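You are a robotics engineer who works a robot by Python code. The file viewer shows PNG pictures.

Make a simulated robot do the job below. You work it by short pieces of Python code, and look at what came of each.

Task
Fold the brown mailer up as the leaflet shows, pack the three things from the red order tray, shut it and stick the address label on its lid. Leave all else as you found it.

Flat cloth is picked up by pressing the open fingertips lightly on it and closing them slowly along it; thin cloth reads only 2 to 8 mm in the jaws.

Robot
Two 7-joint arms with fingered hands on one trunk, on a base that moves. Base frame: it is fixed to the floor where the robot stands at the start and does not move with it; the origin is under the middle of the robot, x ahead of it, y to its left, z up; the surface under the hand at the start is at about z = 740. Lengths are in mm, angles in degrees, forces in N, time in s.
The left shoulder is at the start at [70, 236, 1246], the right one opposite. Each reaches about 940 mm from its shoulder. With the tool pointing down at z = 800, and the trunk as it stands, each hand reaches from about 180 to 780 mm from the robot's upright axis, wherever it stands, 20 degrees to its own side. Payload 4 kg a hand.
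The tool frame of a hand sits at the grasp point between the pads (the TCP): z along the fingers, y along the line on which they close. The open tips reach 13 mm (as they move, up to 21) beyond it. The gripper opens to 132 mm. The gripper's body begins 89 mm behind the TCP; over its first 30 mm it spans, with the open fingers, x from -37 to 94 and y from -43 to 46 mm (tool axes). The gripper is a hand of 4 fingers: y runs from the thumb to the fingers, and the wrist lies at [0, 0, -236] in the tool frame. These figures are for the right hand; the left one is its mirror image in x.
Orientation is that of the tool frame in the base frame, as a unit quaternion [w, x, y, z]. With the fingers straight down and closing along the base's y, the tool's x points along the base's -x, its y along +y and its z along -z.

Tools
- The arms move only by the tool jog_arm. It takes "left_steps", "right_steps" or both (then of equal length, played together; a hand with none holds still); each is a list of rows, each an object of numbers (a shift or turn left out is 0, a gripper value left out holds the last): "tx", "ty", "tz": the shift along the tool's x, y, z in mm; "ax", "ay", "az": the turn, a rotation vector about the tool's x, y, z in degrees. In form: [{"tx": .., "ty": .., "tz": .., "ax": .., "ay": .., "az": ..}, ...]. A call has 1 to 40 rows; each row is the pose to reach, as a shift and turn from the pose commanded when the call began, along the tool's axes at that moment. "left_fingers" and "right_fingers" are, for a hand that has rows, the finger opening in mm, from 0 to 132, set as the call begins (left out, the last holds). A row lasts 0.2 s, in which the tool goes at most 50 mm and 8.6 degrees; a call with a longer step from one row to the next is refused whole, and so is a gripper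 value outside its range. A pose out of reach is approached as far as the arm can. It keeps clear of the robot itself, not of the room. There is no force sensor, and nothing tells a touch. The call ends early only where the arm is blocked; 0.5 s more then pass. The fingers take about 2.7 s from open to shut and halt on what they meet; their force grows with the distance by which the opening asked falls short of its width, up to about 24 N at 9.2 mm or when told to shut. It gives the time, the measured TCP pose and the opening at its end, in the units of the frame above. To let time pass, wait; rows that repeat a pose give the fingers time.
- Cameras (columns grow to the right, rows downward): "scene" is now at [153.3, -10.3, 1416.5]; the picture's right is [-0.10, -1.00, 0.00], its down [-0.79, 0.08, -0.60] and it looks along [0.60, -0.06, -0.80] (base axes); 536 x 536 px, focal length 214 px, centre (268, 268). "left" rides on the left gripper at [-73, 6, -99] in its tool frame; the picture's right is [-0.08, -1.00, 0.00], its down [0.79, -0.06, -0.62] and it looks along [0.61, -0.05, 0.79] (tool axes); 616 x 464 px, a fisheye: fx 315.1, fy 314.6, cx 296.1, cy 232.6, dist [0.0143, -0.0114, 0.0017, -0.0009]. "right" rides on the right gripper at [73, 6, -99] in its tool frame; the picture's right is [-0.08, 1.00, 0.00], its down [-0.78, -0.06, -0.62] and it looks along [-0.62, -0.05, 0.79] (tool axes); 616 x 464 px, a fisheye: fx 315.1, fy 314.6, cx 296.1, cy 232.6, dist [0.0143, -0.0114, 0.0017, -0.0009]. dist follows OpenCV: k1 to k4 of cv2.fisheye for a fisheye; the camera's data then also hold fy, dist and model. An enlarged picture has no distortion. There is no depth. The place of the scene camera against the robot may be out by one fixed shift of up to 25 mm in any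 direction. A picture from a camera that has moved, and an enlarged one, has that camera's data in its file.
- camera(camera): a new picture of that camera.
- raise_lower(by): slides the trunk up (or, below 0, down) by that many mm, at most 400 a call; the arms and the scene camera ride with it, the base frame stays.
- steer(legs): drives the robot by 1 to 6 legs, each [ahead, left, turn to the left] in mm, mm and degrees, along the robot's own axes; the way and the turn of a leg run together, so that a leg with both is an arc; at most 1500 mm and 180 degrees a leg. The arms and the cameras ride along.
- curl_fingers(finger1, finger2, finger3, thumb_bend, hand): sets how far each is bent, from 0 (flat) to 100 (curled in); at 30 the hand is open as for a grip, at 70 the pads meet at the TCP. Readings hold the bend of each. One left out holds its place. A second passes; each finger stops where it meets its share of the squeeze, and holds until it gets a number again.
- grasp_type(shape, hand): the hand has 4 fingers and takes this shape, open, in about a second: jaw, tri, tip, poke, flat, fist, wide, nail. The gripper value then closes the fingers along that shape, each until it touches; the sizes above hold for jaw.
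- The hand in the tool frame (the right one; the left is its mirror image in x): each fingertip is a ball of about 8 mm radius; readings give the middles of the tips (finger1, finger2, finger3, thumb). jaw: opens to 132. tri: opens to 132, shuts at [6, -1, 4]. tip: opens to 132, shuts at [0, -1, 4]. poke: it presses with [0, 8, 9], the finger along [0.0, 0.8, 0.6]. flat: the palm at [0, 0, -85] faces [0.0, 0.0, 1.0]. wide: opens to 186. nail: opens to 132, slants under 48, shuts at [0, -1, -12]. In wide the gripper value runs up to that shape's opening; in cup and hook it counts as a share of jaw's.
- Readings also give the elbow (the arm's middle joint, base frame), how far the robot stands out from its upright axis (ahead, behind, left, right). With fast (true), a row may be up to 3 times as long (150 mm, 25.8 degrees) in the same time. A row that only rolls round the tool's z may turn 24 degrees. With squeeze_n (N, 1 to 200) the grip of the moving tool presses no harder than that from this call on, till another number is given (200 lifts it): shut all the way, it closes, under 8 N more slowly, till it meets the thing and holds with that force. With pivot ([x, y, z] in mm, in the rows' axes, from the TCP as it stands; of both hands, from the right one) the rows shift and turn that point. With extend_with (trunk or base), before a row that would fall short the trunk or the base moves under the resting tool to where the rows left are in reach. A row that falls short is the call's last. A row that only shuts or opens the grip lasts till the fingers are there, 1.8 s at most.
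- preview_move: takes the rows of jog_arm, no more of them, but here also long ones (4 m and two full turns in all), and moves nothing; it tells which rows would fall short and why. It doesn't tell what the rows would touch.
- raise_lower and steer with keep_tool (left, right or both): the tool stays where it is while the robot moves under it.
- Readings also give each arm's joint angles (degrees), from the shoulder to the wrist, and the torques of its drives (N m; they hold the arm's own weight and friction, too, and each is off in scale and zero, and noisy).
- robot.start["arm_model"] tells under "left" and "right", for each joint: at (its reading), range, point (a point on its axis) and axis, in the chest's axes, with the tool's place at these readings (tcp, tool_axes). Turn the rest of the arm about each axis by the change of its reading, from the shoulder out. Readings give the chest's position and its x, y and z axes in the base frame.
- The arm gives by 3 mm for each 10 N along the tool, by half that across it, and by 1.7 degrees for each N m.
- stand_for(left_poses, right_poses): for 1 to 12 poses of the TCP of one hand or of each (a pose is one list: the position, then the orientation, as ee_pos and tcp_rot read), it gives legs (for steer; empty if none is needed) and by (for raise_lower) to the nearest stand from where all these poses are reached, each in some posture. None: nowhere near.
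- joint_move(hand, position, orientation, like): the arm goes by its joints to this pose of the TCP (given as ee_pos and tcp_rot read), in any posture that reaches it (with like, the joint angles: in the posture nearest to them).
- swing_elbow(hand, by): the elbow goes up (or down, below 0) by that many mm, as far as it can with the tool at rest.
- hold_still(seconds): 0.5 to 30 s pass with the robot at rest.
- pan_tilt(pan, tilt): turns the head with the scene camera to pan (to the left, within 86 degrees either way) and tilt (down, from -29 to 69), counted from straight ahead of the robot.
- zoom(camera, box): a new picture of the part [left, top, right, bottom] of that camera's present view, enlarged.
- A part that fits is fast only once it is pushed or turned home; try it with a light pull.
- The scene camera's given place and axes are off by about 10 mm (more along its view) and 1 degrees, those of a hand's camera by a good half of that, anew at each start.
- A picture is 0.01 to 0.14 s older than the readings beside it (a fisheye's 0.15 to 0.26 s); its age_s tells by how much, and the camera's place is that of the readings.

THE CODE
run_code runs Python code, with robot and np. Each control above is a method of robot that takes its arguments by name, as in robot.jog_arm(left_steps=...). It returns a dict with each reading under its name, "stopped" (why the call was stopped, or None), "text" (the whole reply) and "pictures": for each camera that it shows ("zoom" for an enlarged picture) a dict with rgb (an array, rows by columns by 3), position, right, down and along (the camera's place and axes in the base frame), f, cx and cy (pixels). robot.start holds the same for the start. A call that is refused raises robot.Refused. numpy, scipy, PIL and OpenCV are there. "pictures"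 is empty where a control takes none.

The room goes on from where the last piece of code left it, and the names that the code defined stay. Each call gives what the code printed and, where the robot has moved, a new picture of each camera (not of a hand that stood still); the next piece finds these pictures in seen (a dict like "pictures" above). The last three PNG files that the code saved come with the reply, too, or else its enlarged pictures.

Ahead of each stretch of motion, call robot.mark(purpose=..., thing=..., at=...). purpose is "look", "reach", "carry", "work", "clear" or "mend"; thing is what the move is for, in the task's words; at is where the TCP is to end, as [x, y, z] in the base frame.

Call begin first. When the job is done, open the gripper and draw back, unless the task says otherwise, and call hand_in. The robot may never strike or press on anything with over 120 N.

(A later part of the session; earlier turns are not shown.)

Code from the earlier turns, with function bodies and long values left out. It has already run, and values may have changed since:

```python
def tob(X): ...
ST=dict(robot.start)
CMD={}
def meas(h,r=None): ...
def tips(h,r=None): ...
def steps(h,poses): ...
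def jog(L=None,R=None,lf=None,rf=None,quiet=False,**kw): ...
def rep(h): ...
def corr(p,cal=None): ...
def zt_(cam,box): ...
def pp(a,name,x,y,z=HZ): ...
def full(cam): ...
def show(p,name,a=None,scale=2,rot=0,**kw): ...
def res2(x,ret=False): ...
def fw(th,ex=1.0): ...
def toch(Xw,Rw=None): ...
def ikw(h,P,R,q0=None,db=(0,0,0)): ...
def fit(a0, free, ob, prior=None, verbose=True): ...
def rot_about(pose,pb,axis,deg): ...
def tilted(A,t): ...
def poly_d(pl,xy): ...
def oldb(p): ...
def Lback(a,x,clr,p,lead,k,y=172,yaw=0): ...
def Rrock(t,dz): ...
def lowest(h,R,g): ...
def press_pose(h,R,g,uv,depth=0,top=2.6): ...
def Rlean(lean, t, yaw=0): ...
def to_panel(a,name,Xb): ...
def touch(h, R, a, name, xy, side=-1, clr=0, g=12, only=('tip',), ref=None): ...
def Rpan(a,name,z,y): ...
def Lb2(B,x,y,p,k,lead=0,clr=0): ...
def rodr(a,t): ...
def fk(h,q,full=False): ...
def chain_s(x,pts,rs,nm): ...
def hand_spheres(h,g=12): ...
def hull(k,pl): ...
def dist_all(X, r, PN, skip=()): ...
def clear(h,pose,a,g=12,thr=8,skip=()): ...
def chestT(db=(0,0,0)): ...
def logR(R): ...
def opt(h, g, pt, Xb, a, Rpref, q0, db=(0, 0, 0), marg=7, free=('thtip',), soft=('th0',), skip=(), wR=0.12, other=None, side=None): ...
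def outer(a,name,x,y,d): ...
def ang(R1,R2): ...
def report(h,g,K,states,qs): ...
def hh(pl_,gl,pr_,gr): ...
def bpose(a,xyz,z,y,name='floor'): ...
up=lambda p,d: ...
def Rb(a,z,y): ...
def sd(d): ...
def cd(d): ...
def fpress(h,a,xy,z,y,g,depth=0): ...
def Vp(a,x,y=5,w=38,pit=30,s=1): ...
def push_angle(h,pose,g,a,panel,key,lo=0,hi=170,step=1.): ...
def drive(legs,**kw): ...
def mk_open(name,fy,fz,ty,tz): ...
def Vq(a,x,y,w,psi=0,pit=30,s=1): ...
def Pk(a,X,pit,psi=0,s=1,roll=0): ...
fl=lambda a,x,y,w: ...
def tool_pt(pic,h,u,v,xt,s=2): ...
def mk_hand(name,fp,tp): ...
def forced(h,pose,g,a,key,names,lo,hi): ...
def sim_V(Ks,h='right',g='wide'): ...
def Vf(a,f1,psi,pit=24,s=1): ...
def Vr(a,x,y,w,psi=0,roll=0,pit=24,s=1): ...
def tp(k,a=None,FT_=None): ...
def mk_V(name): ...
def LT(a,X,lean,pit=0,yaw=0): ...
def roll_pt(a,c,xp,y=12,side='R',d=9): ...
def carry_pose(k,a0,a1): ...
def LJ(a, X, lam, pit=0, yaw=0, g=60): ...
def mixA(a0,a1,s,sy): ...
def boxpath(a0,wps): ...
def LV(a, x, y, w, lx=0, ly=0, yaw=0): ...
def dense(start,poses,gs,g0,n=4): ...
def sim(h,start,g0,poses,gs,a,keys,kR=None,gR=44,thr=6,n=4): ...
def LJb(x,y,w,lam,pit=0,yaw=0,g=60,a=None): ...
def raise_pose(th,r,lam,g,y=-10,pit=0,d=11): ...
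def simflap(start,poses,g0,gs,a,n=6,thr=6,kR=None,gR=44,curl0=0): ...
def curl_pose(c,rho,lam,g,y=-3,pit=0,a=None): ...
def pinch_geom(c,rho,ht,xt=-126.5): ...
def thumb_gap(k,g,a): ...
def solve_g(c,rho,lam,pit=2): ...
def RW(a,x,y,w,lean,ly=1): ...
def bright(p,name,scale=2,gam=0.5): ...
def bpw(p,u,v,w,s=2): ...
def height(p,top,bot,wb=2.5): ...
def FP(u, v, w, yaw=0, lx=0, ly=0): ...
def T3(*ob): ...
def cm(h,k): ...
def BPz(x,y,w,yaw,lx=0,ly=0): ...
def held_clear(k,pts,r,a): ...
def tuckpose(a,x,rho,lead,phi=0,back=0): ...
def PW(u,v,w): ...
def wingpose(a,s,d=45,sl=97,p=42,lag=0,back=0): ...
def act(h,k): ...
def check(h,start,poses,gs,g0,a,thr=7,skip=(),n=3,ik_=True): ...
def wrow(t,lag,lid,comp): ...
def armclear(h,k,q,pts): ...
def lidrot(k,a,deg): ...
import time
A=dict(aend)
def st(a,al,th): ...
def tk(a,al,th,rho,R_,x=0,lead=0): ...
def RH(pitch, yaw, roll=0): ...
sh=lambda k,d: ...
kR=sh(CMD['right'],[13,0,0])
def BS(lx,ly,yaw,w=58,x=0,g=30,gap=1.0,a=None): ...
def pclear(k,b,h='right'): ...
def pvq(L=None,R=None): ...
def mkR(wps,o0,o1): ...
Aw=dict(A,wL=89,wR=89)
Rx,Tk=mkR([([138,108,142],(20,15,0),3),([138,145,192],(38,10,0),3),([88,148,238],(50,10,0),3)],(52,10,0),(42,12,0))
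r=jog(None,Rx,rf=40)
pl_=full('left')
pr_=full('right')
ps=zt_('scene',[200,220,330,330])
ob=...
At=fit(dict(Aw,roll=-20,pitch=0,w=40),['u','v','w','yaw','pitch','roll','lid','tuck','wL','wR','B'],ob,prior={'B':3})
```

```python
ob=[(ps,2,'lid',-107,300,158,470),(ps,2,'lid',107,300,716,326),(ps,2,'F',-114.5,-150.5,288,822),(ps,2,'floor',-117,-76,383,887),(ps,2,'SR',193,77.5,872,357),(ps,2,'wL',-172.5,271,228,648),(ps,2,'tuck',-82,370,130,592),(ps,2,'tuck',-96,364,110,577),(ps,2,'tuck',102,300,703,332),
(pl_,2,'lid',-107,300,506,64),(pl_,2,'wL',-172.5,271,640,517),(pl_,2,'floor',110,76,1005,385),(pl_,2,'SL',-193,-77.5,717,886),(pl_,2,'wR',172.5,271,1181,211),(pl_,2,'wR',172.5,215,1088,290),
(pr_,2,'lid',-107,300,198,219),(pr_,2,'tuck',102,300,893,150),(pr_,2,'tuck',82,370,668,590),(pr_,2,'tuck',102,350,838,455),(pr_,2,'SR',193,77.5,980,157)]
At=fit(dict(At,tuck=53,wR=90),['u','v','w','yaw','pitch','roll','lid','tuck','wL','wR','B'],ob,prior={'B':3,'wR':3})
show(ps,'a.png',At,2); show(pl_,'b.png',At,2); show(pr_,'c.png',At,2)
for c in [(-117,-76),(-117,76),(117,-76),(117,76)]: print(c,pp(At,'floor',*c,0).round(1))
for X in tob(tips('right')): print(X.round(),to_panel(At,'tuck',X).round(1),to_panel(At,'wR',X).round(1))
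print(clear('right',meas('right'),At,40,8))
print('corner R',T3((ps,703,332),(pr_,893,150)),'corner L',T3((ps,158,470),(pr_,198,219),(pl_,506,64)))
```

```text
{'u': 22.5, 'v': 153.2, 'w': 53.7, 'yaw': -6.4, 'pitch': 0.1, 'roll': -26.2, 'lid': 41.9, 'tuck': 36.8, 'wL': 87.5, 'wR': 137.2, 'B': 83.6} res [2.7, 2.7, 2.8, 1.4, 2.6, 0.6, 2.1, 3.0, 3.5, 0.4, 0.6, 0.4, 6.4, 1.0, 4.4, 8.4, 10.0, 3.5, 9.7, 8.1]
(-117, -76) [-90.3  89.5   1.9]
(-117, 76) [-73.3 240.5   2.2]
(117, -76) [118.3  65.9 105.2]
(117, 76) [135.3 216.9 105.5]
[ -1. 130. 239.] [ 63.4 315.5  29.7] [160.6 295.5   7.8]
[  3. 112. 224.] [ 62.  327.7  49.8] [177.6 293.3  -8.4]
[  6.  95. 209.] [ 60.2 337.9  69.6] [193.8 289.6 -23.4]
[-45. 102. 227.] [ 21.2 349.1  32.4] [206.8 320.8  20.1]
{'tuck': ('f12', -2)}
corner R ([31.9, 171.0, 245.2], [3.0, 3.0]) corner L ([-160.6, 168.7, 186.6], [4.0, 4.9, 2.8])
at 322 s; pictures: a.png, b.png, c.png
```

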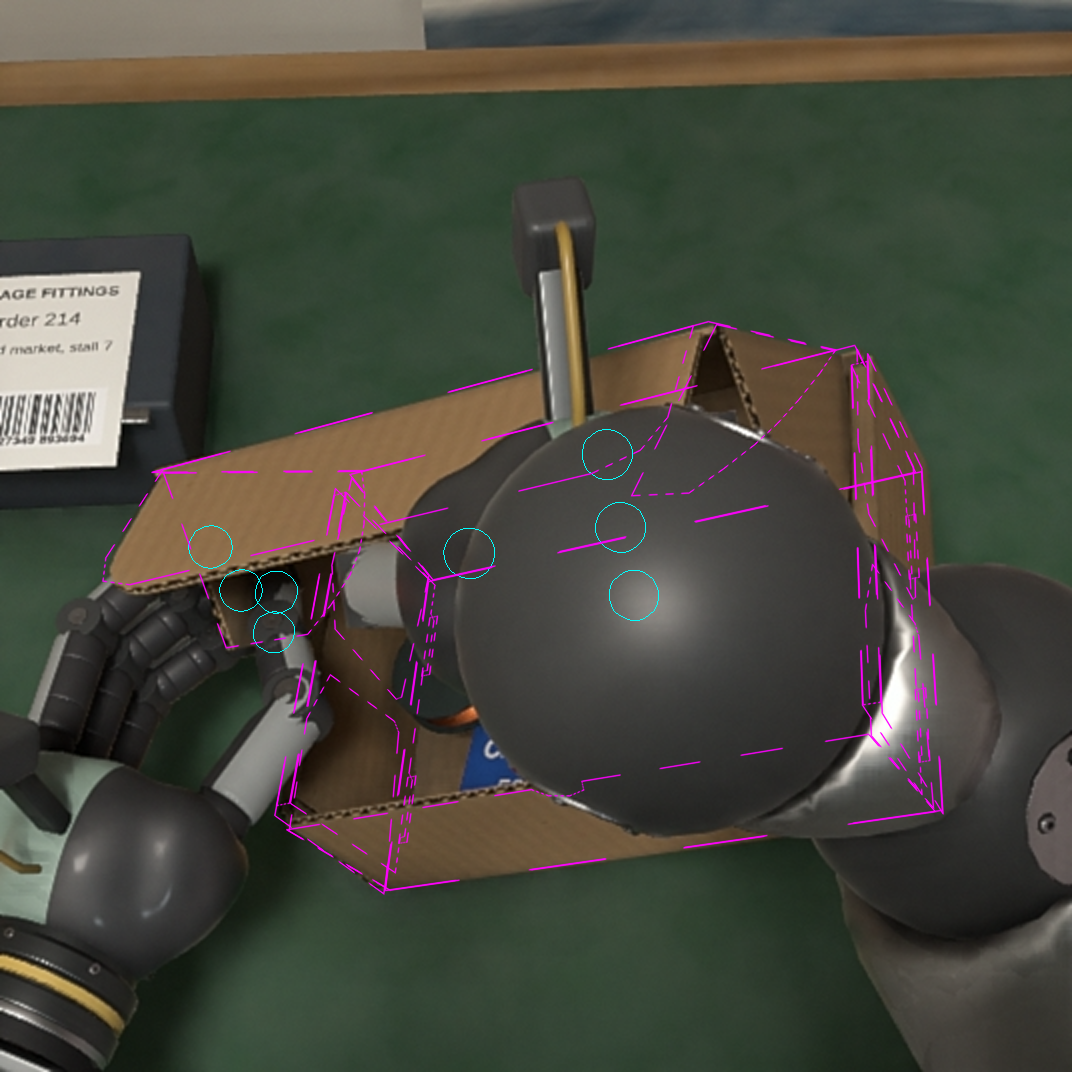

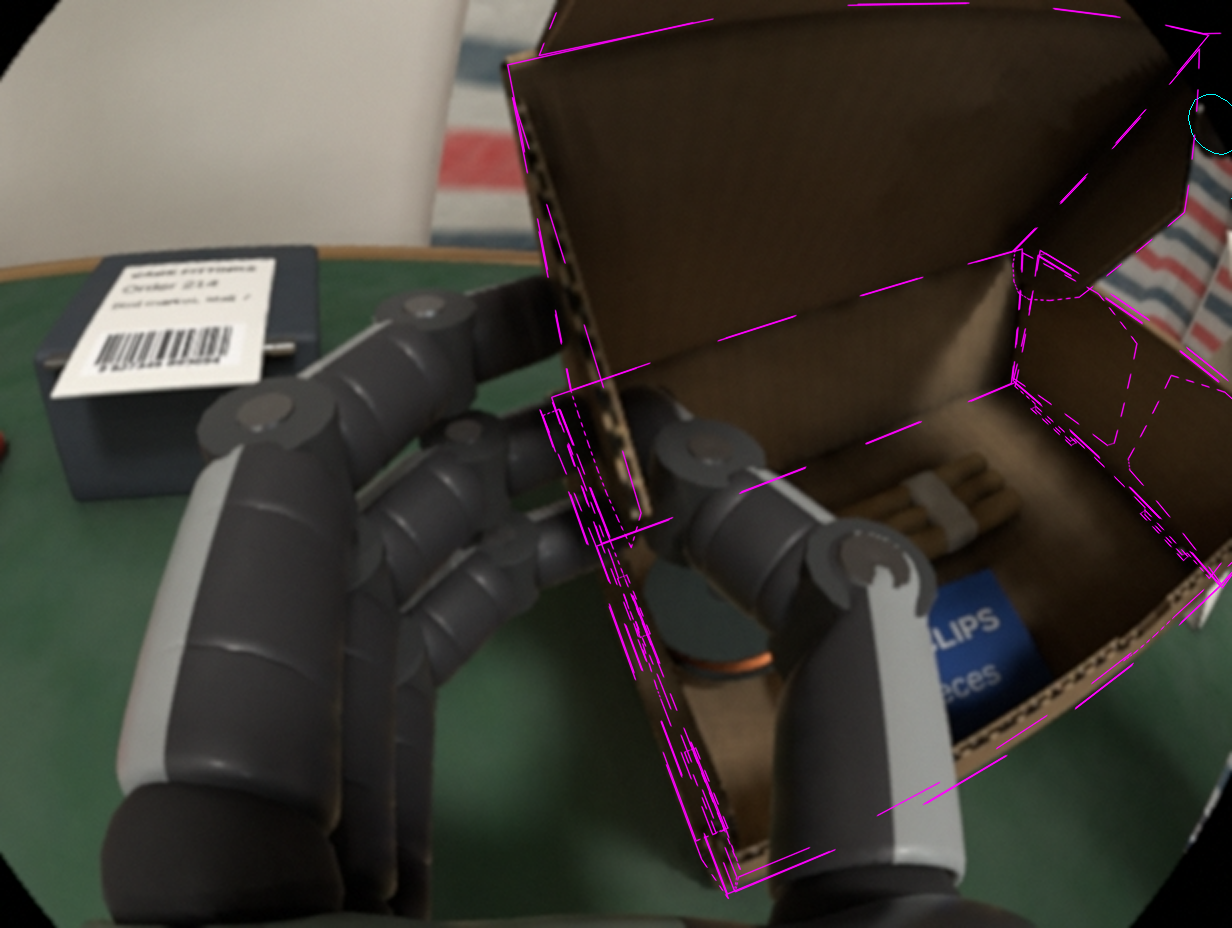

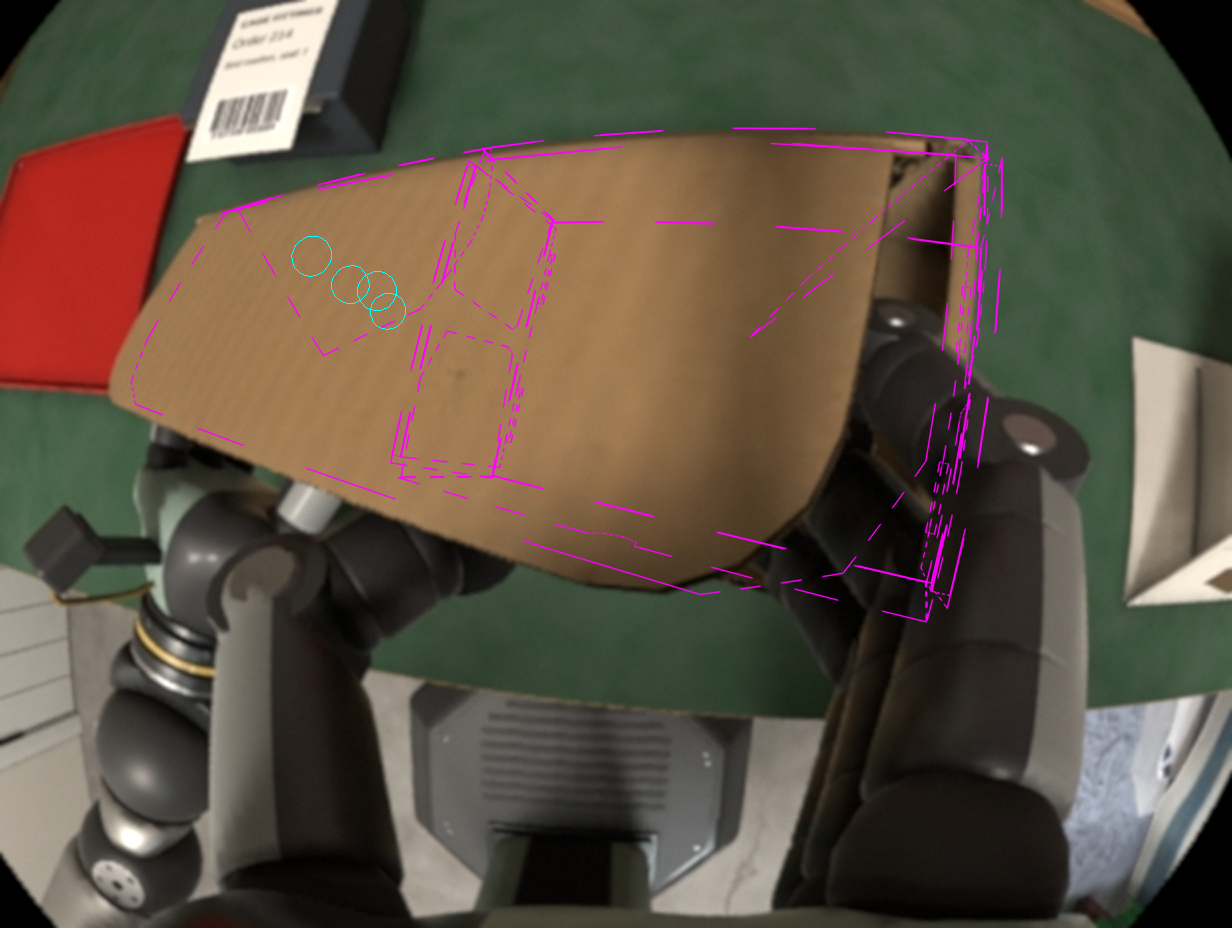

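```python
ob=[(ps,2,'lid',-107,300,158,470),(ps,2,'lid',107,300,716,326),(ps,2,'F',-114.5,-150.5,288,822),(ps,2,'floor',-117,-76,383,887),(ps,2,'SR',193,77.5,872,357),(ps,2,'wL',-172.5,271,228,648),(ps,2,'tuck',-82,370,130,592),(ps,2,'tuck',-96,364,110,577),(ps,2,'tuck',102,300,703,332),
(pl_,2,'lid',-107,300,506,64),(pl_,2,'wL',-172.5,271,640,517),(pl_,2,'floor',110,76,1005,385),(pl_,2,'SL',-193,-77.5,717,886),(pl_,2,'B',110,151,1008,254),
(pr_,2,'lid',-107,300,198,219),(pr_,2,'tuck',102,300,893,150),(pr_,2,'tuck',82,370,668,590),(pr_,2,'tuck',102,350,838,455),(pr_,2,'SR',193,77.5,980,157)]
At=fit(dict(At,tuck=45,wR=89),['u','v','w','yaw','pitch','roll','lid','tuck','wL','B'],ob,prior={'B':3})
show(ps,'a.png',At,2); show(pl_,'b.png',At,2); show(pr_,'c.png',At,2)
for X in tob(tips('right')): print(X.round(),to_panel(At,'tuck',X).round(1),to_panel(At,'wR',X).round(1))
print(clear('right',meas('right'),At,40,8))
print(tob(pr_['position']),tob(corr(pr_)['position']),tob(meas('right')[0]+meas('right')[1]@[73,6,-99]))
```

```text
{'u': 21.8, 'v': 153.8, 'w': 52.3, 'yaw': -6.1, 'pitch': 0.4, 'roll': -25.9, 'lid': 43.1, 'tuck': 35.9, 'wL': 87.6, 'B': 82.6} res [2.6, 1.9, 3.5, 1.5, 3.0, 0.2, 2.1, 2.7, 2.7, 1.0, 0.2, 1.9, 6.2, 2.5, 8.8, 10.1, 4.2, 10.1, 7.0]
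[ -1. 130. 239.] [ 63.7 316.   28.1] [137.2 297.4  45.3]
[  3. 112. 224.] [ 62.3 328.2  48.3] [160.7 295.4  47.1]
[  6.  95. 209.] [ 60.6 338.3  68.2] [182.7 291.9  49.2]
[-45. 102. 227.] [ 21.4 349.5  31.2] [158.6 322.6  88.1]
{'tuck': ('f12', -3)}
[-19.59909169  99.60975296 352.5       ] [-17.53587255  99.10758678 352.18684747] [-18.36181159 100.943781   351.15407874]
at 322 s; pictures: a.png, b.png, c.png
```

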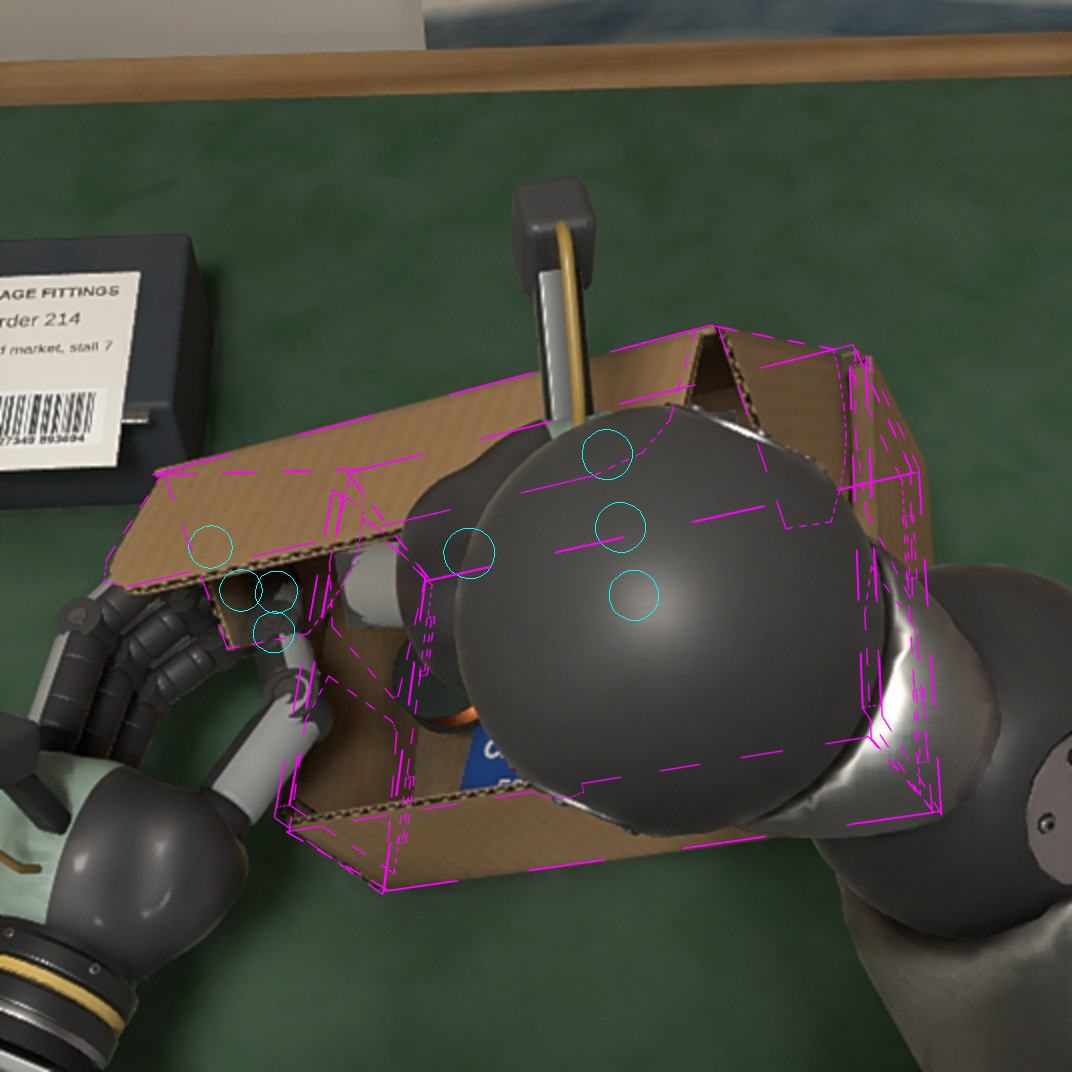

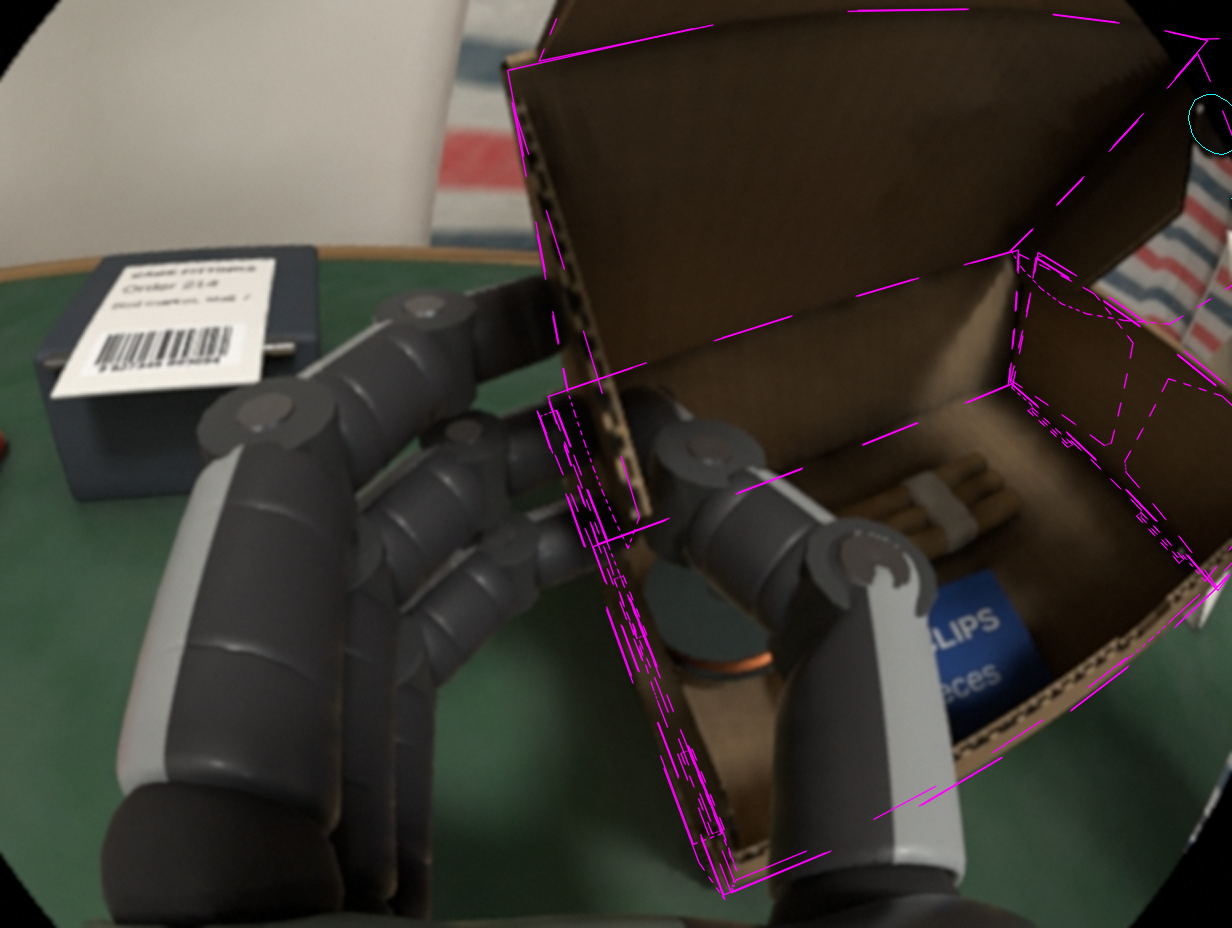

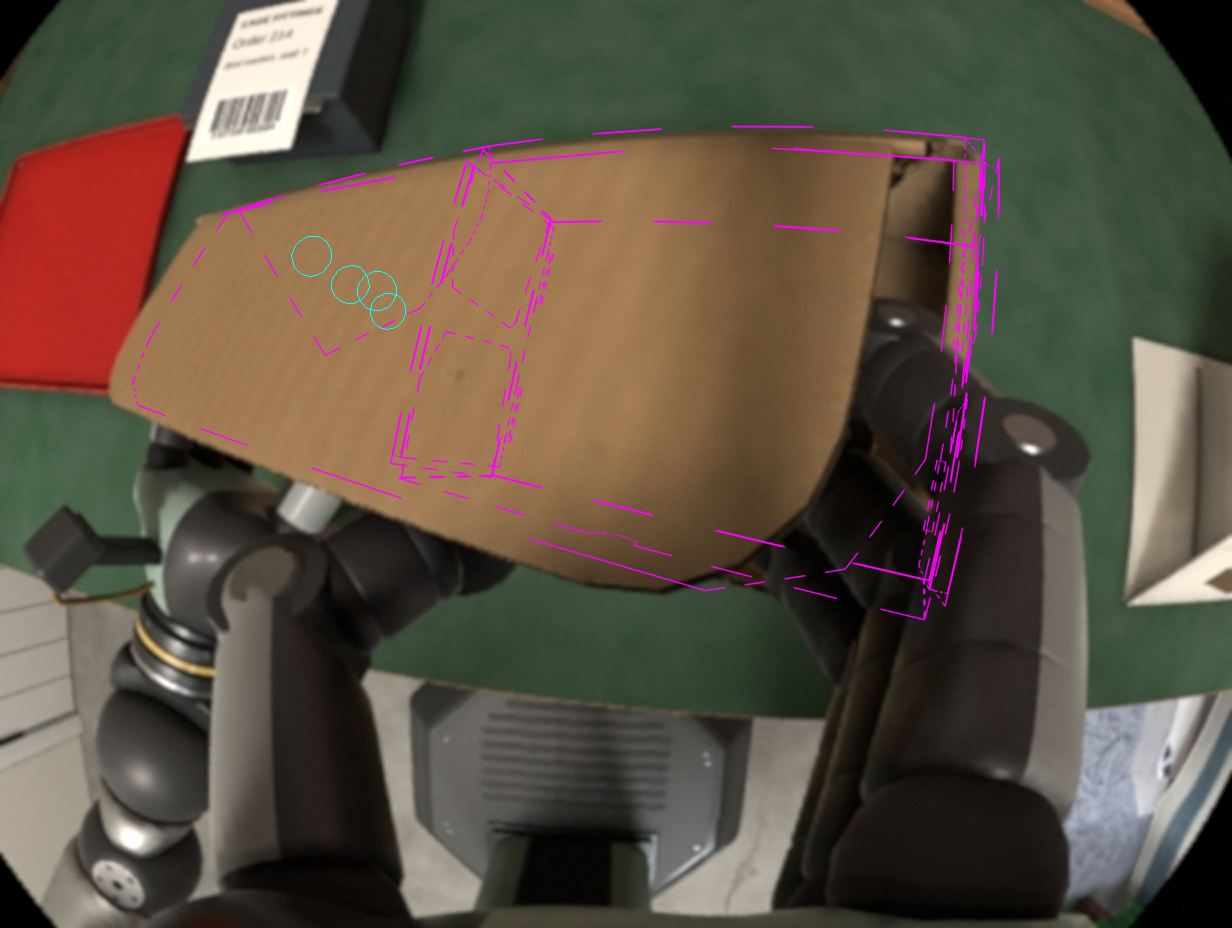

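```python
z1=zt_('scene',[270,250,320,300]); bright(z1,'a.png',2,0.7)
z2=zt_('left',[456,0,616,200]); bright(z2,'b.png',2,0.5)
z3=zt_('right',[360,40,560,320]); bright(z3,'c.png',2,0.6)
```

```text
at 322 s; pictures: a.png, b.png, c.png
```

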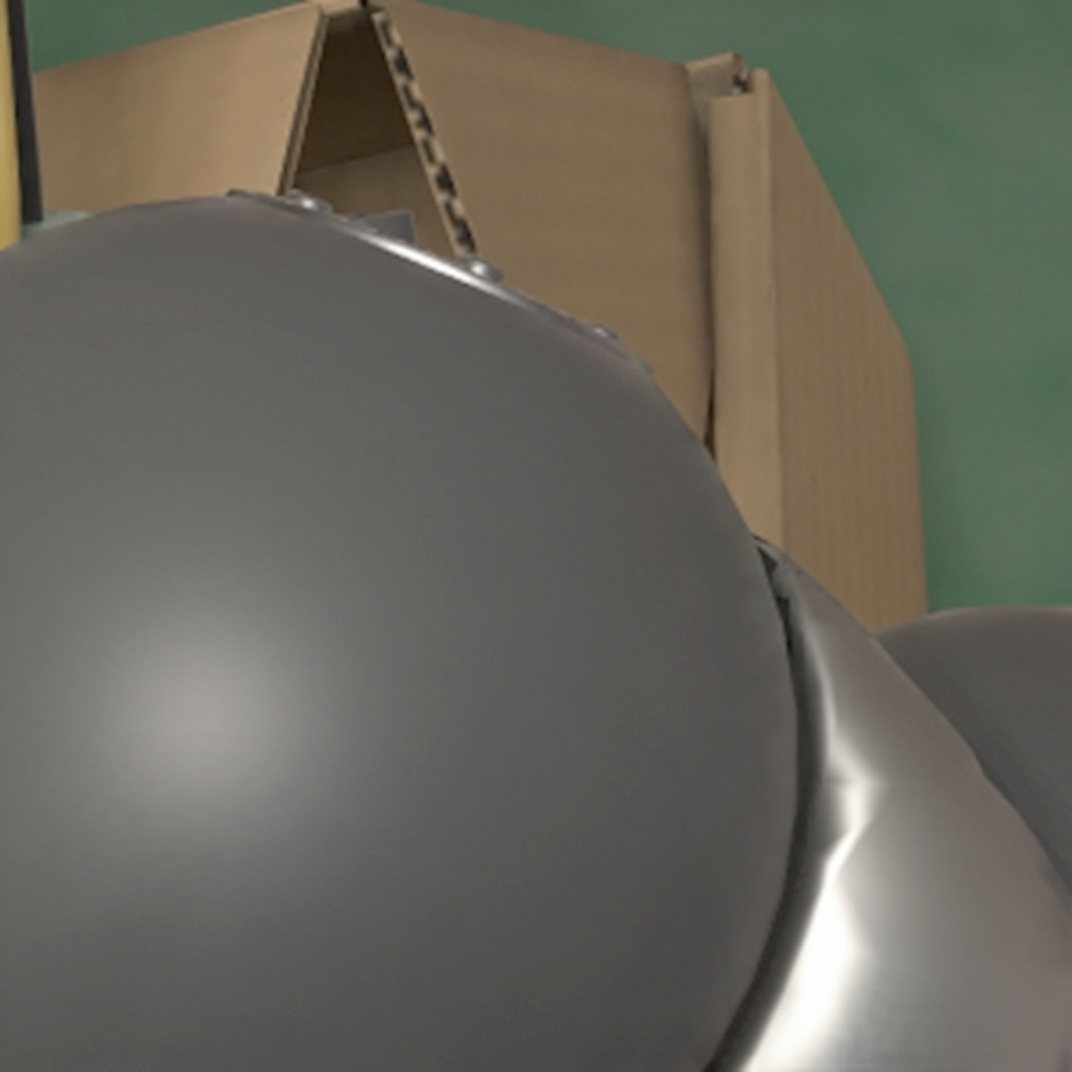

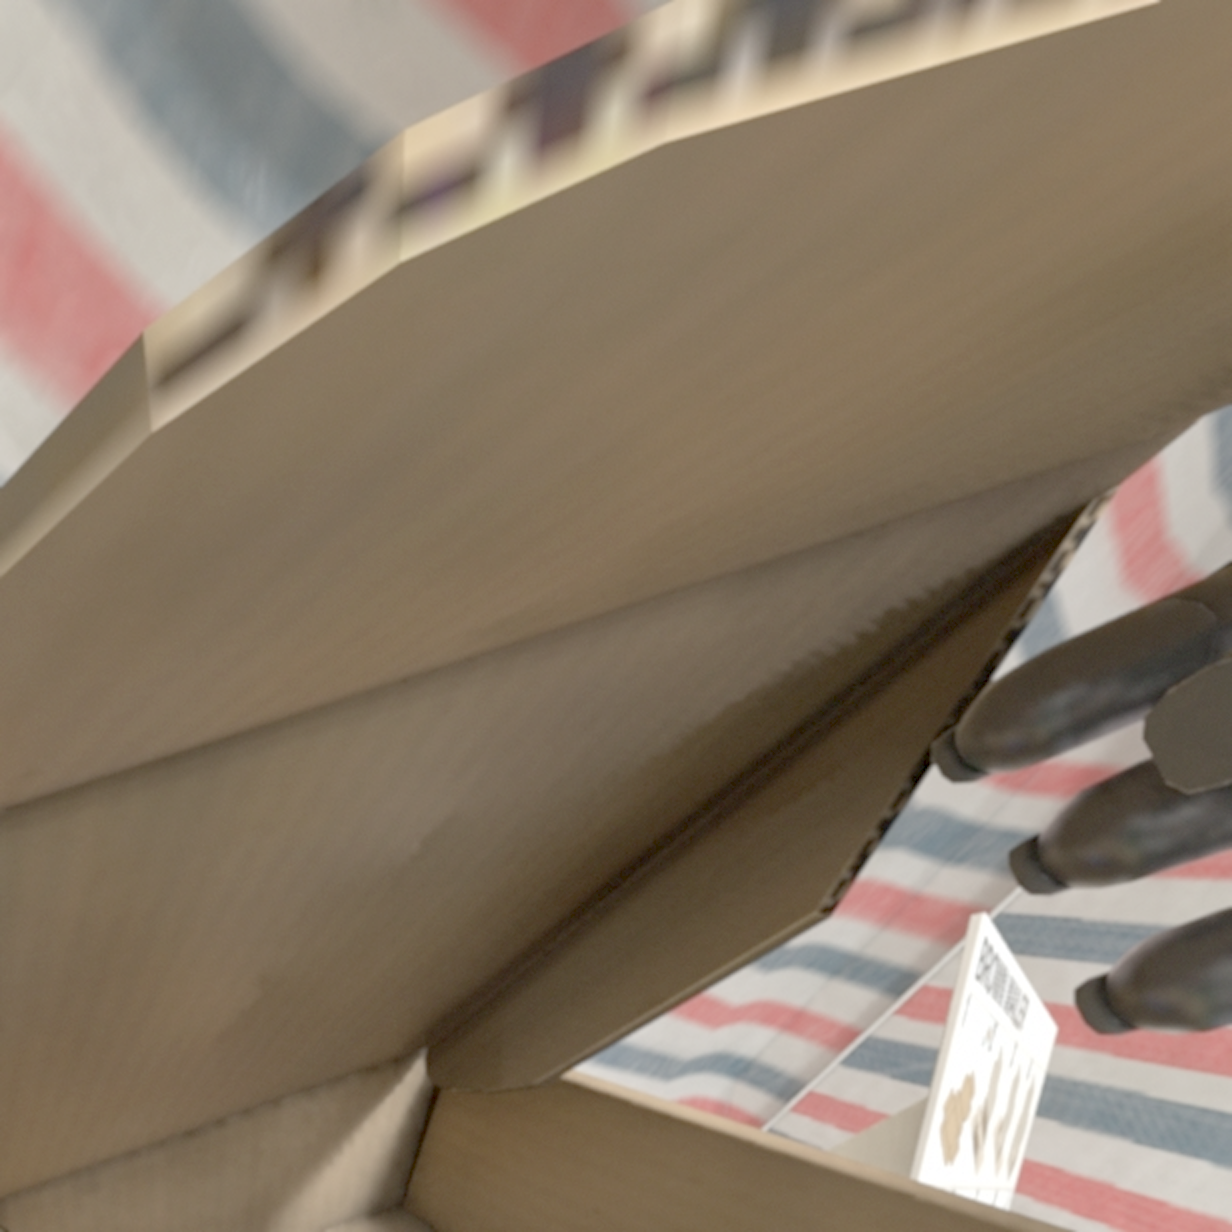

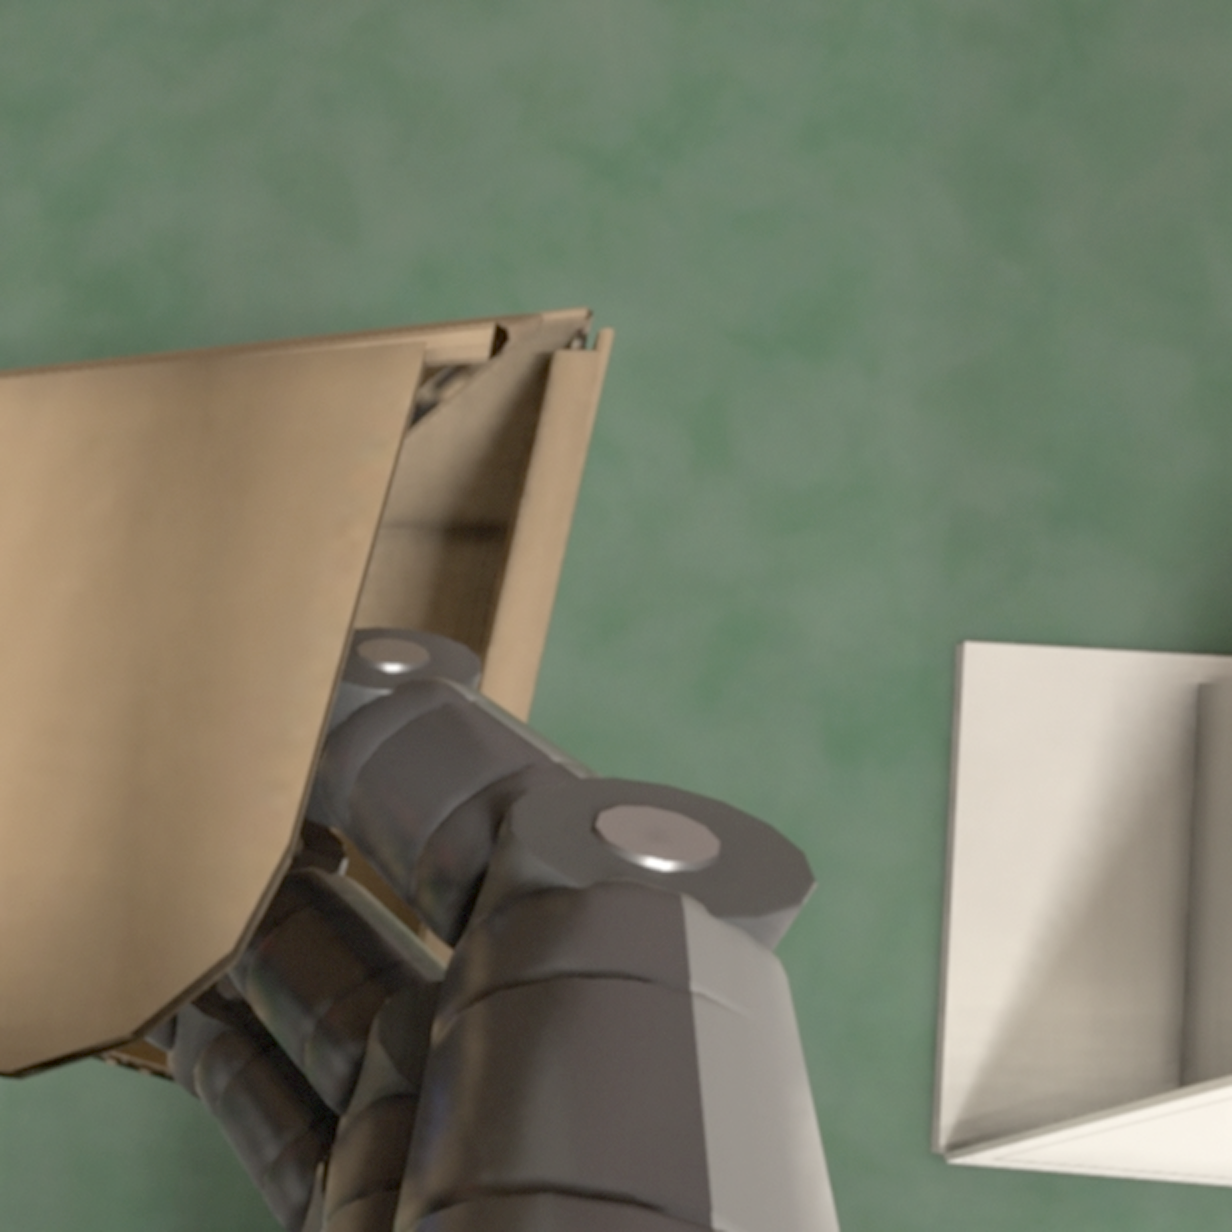

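```python
for cam in ('scene','left','right'):
    rr=robot.camera(camera=cam); p=rr['pictures'][cam]; print(cam,{k:v for k,v in p.items() if k not in('rgb',)}.get('age_s'),rr.get('clock'),rr['text'][:200].replace('\n',' | '))
time.sleep(1.0)
rr=robot.camera(camera='left'); print(rr.get('clock'),rr['text'][:200])
pl_=full('left'); bright(pl_,'b.png',2,0.6)
```

```text
scene 0.042 None taken
left 0.2 None taken
right 0.226 None taken
None taken
at 322 s; pictures: b.png
```

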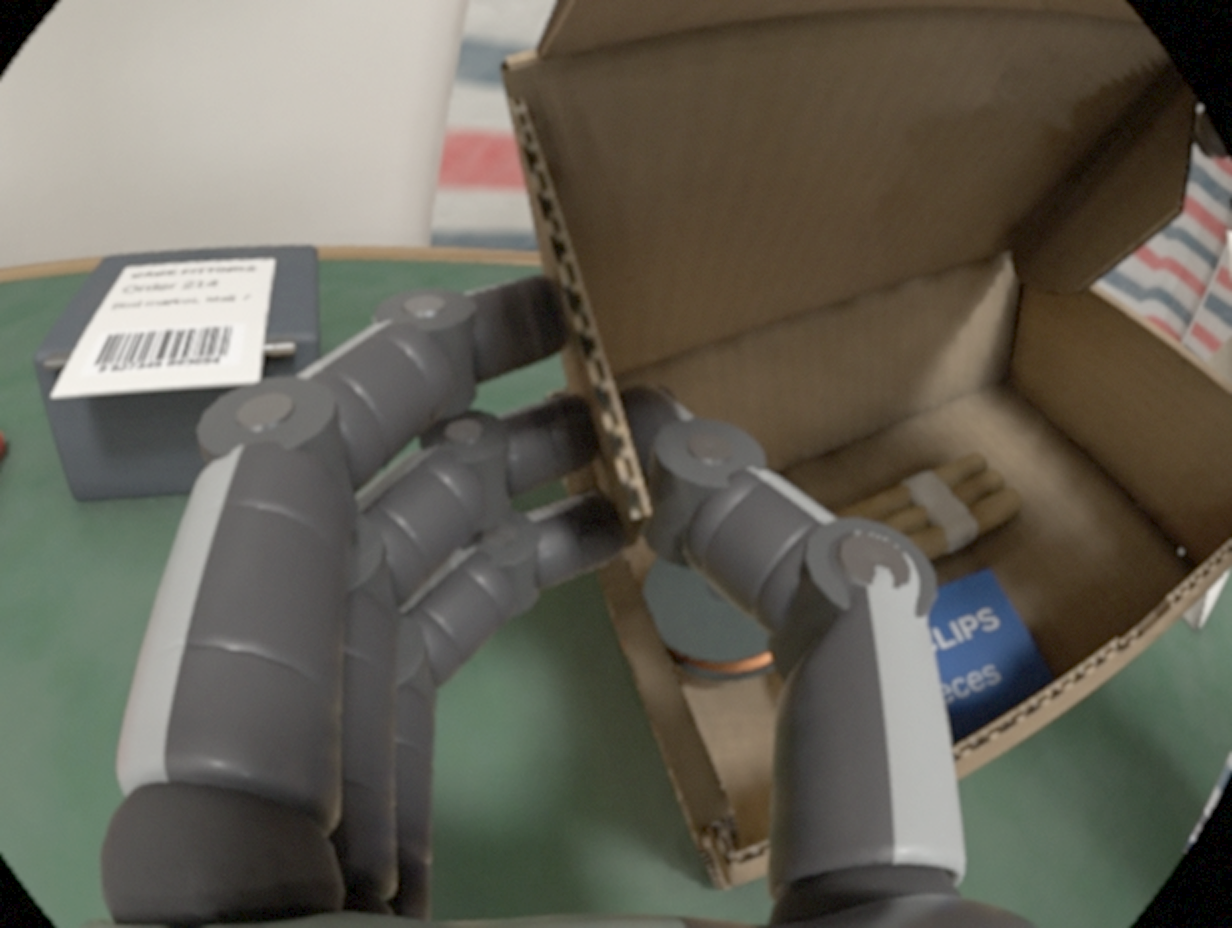

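```python
k0=CMD['right']; piv=np.array([-135,0,117.]); c0=np.array([35,0,280.])
def arcd(deg):
    d=c0-piv; return piv+np.array([d[0]*cd(deg)+d[2]*sd(deg),0,-d[0]*sd(deg)+d[2]*cd(deg)])-c0
Rm_=[sh(k0,arcd(d)) for d in (2,5,8)]
print(arcd(8),arcd(26)); print(pvq(None,Rm_+[sh(k0,arcd(d)) for d in (14,20,26,30)]))
robot.mark(purpose='mend',thing='mailer, set it back down',at=sh(k0,arcd(26))[0].round().tolist())
r=jog(None,Rm_); rep('left')
pl_=full('left'); pr_=full('right'); bright(pl_,'b.png',2,0.6); bright(pr_,'c.png',2,0.7); ps=zt_('scene',[200,220,330,330]); bright(ps,'a.png',2,0.7)
```

```text
[ 21.03078714   0.         -25.24573196] [ 54.2494848    0.         -91.01966541]
every row is in reach
right tcp [ -4.6 105.1 200.4] err [-5.3 -0.9  0.3] rot err [ 0.5 -0.2  0.2] open 39.8 q [5, 3, -27, 134, -38, -104, 146] 
    tips [[19.0, 130.8, 210.7], [22.5, 112.5, 196.6], [26.3, 96.4, 181.6], [-33.0, 102.2, 198.0]] bend [58.0, 58.0, 57.0, 58.0]
left tcp [-134.   159.9  118.1] err [-5.1  2.2  1.4] rot err [ 0.  -0.3  0. ] open 0.1 q [-12, 24, -33, 106, 14, 6, 112] 
    tips [[-144.6, 168.9, 139.9], [-136.2, 163.1, 118.3], [-127.0, 158.7, 95.6], [-121.9, 161.1, 119.8]] bend [69.0, 72.0, 75.0, 70.0]
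at 323 s; pictures: scene, right, b.png, c.png, a.png
```

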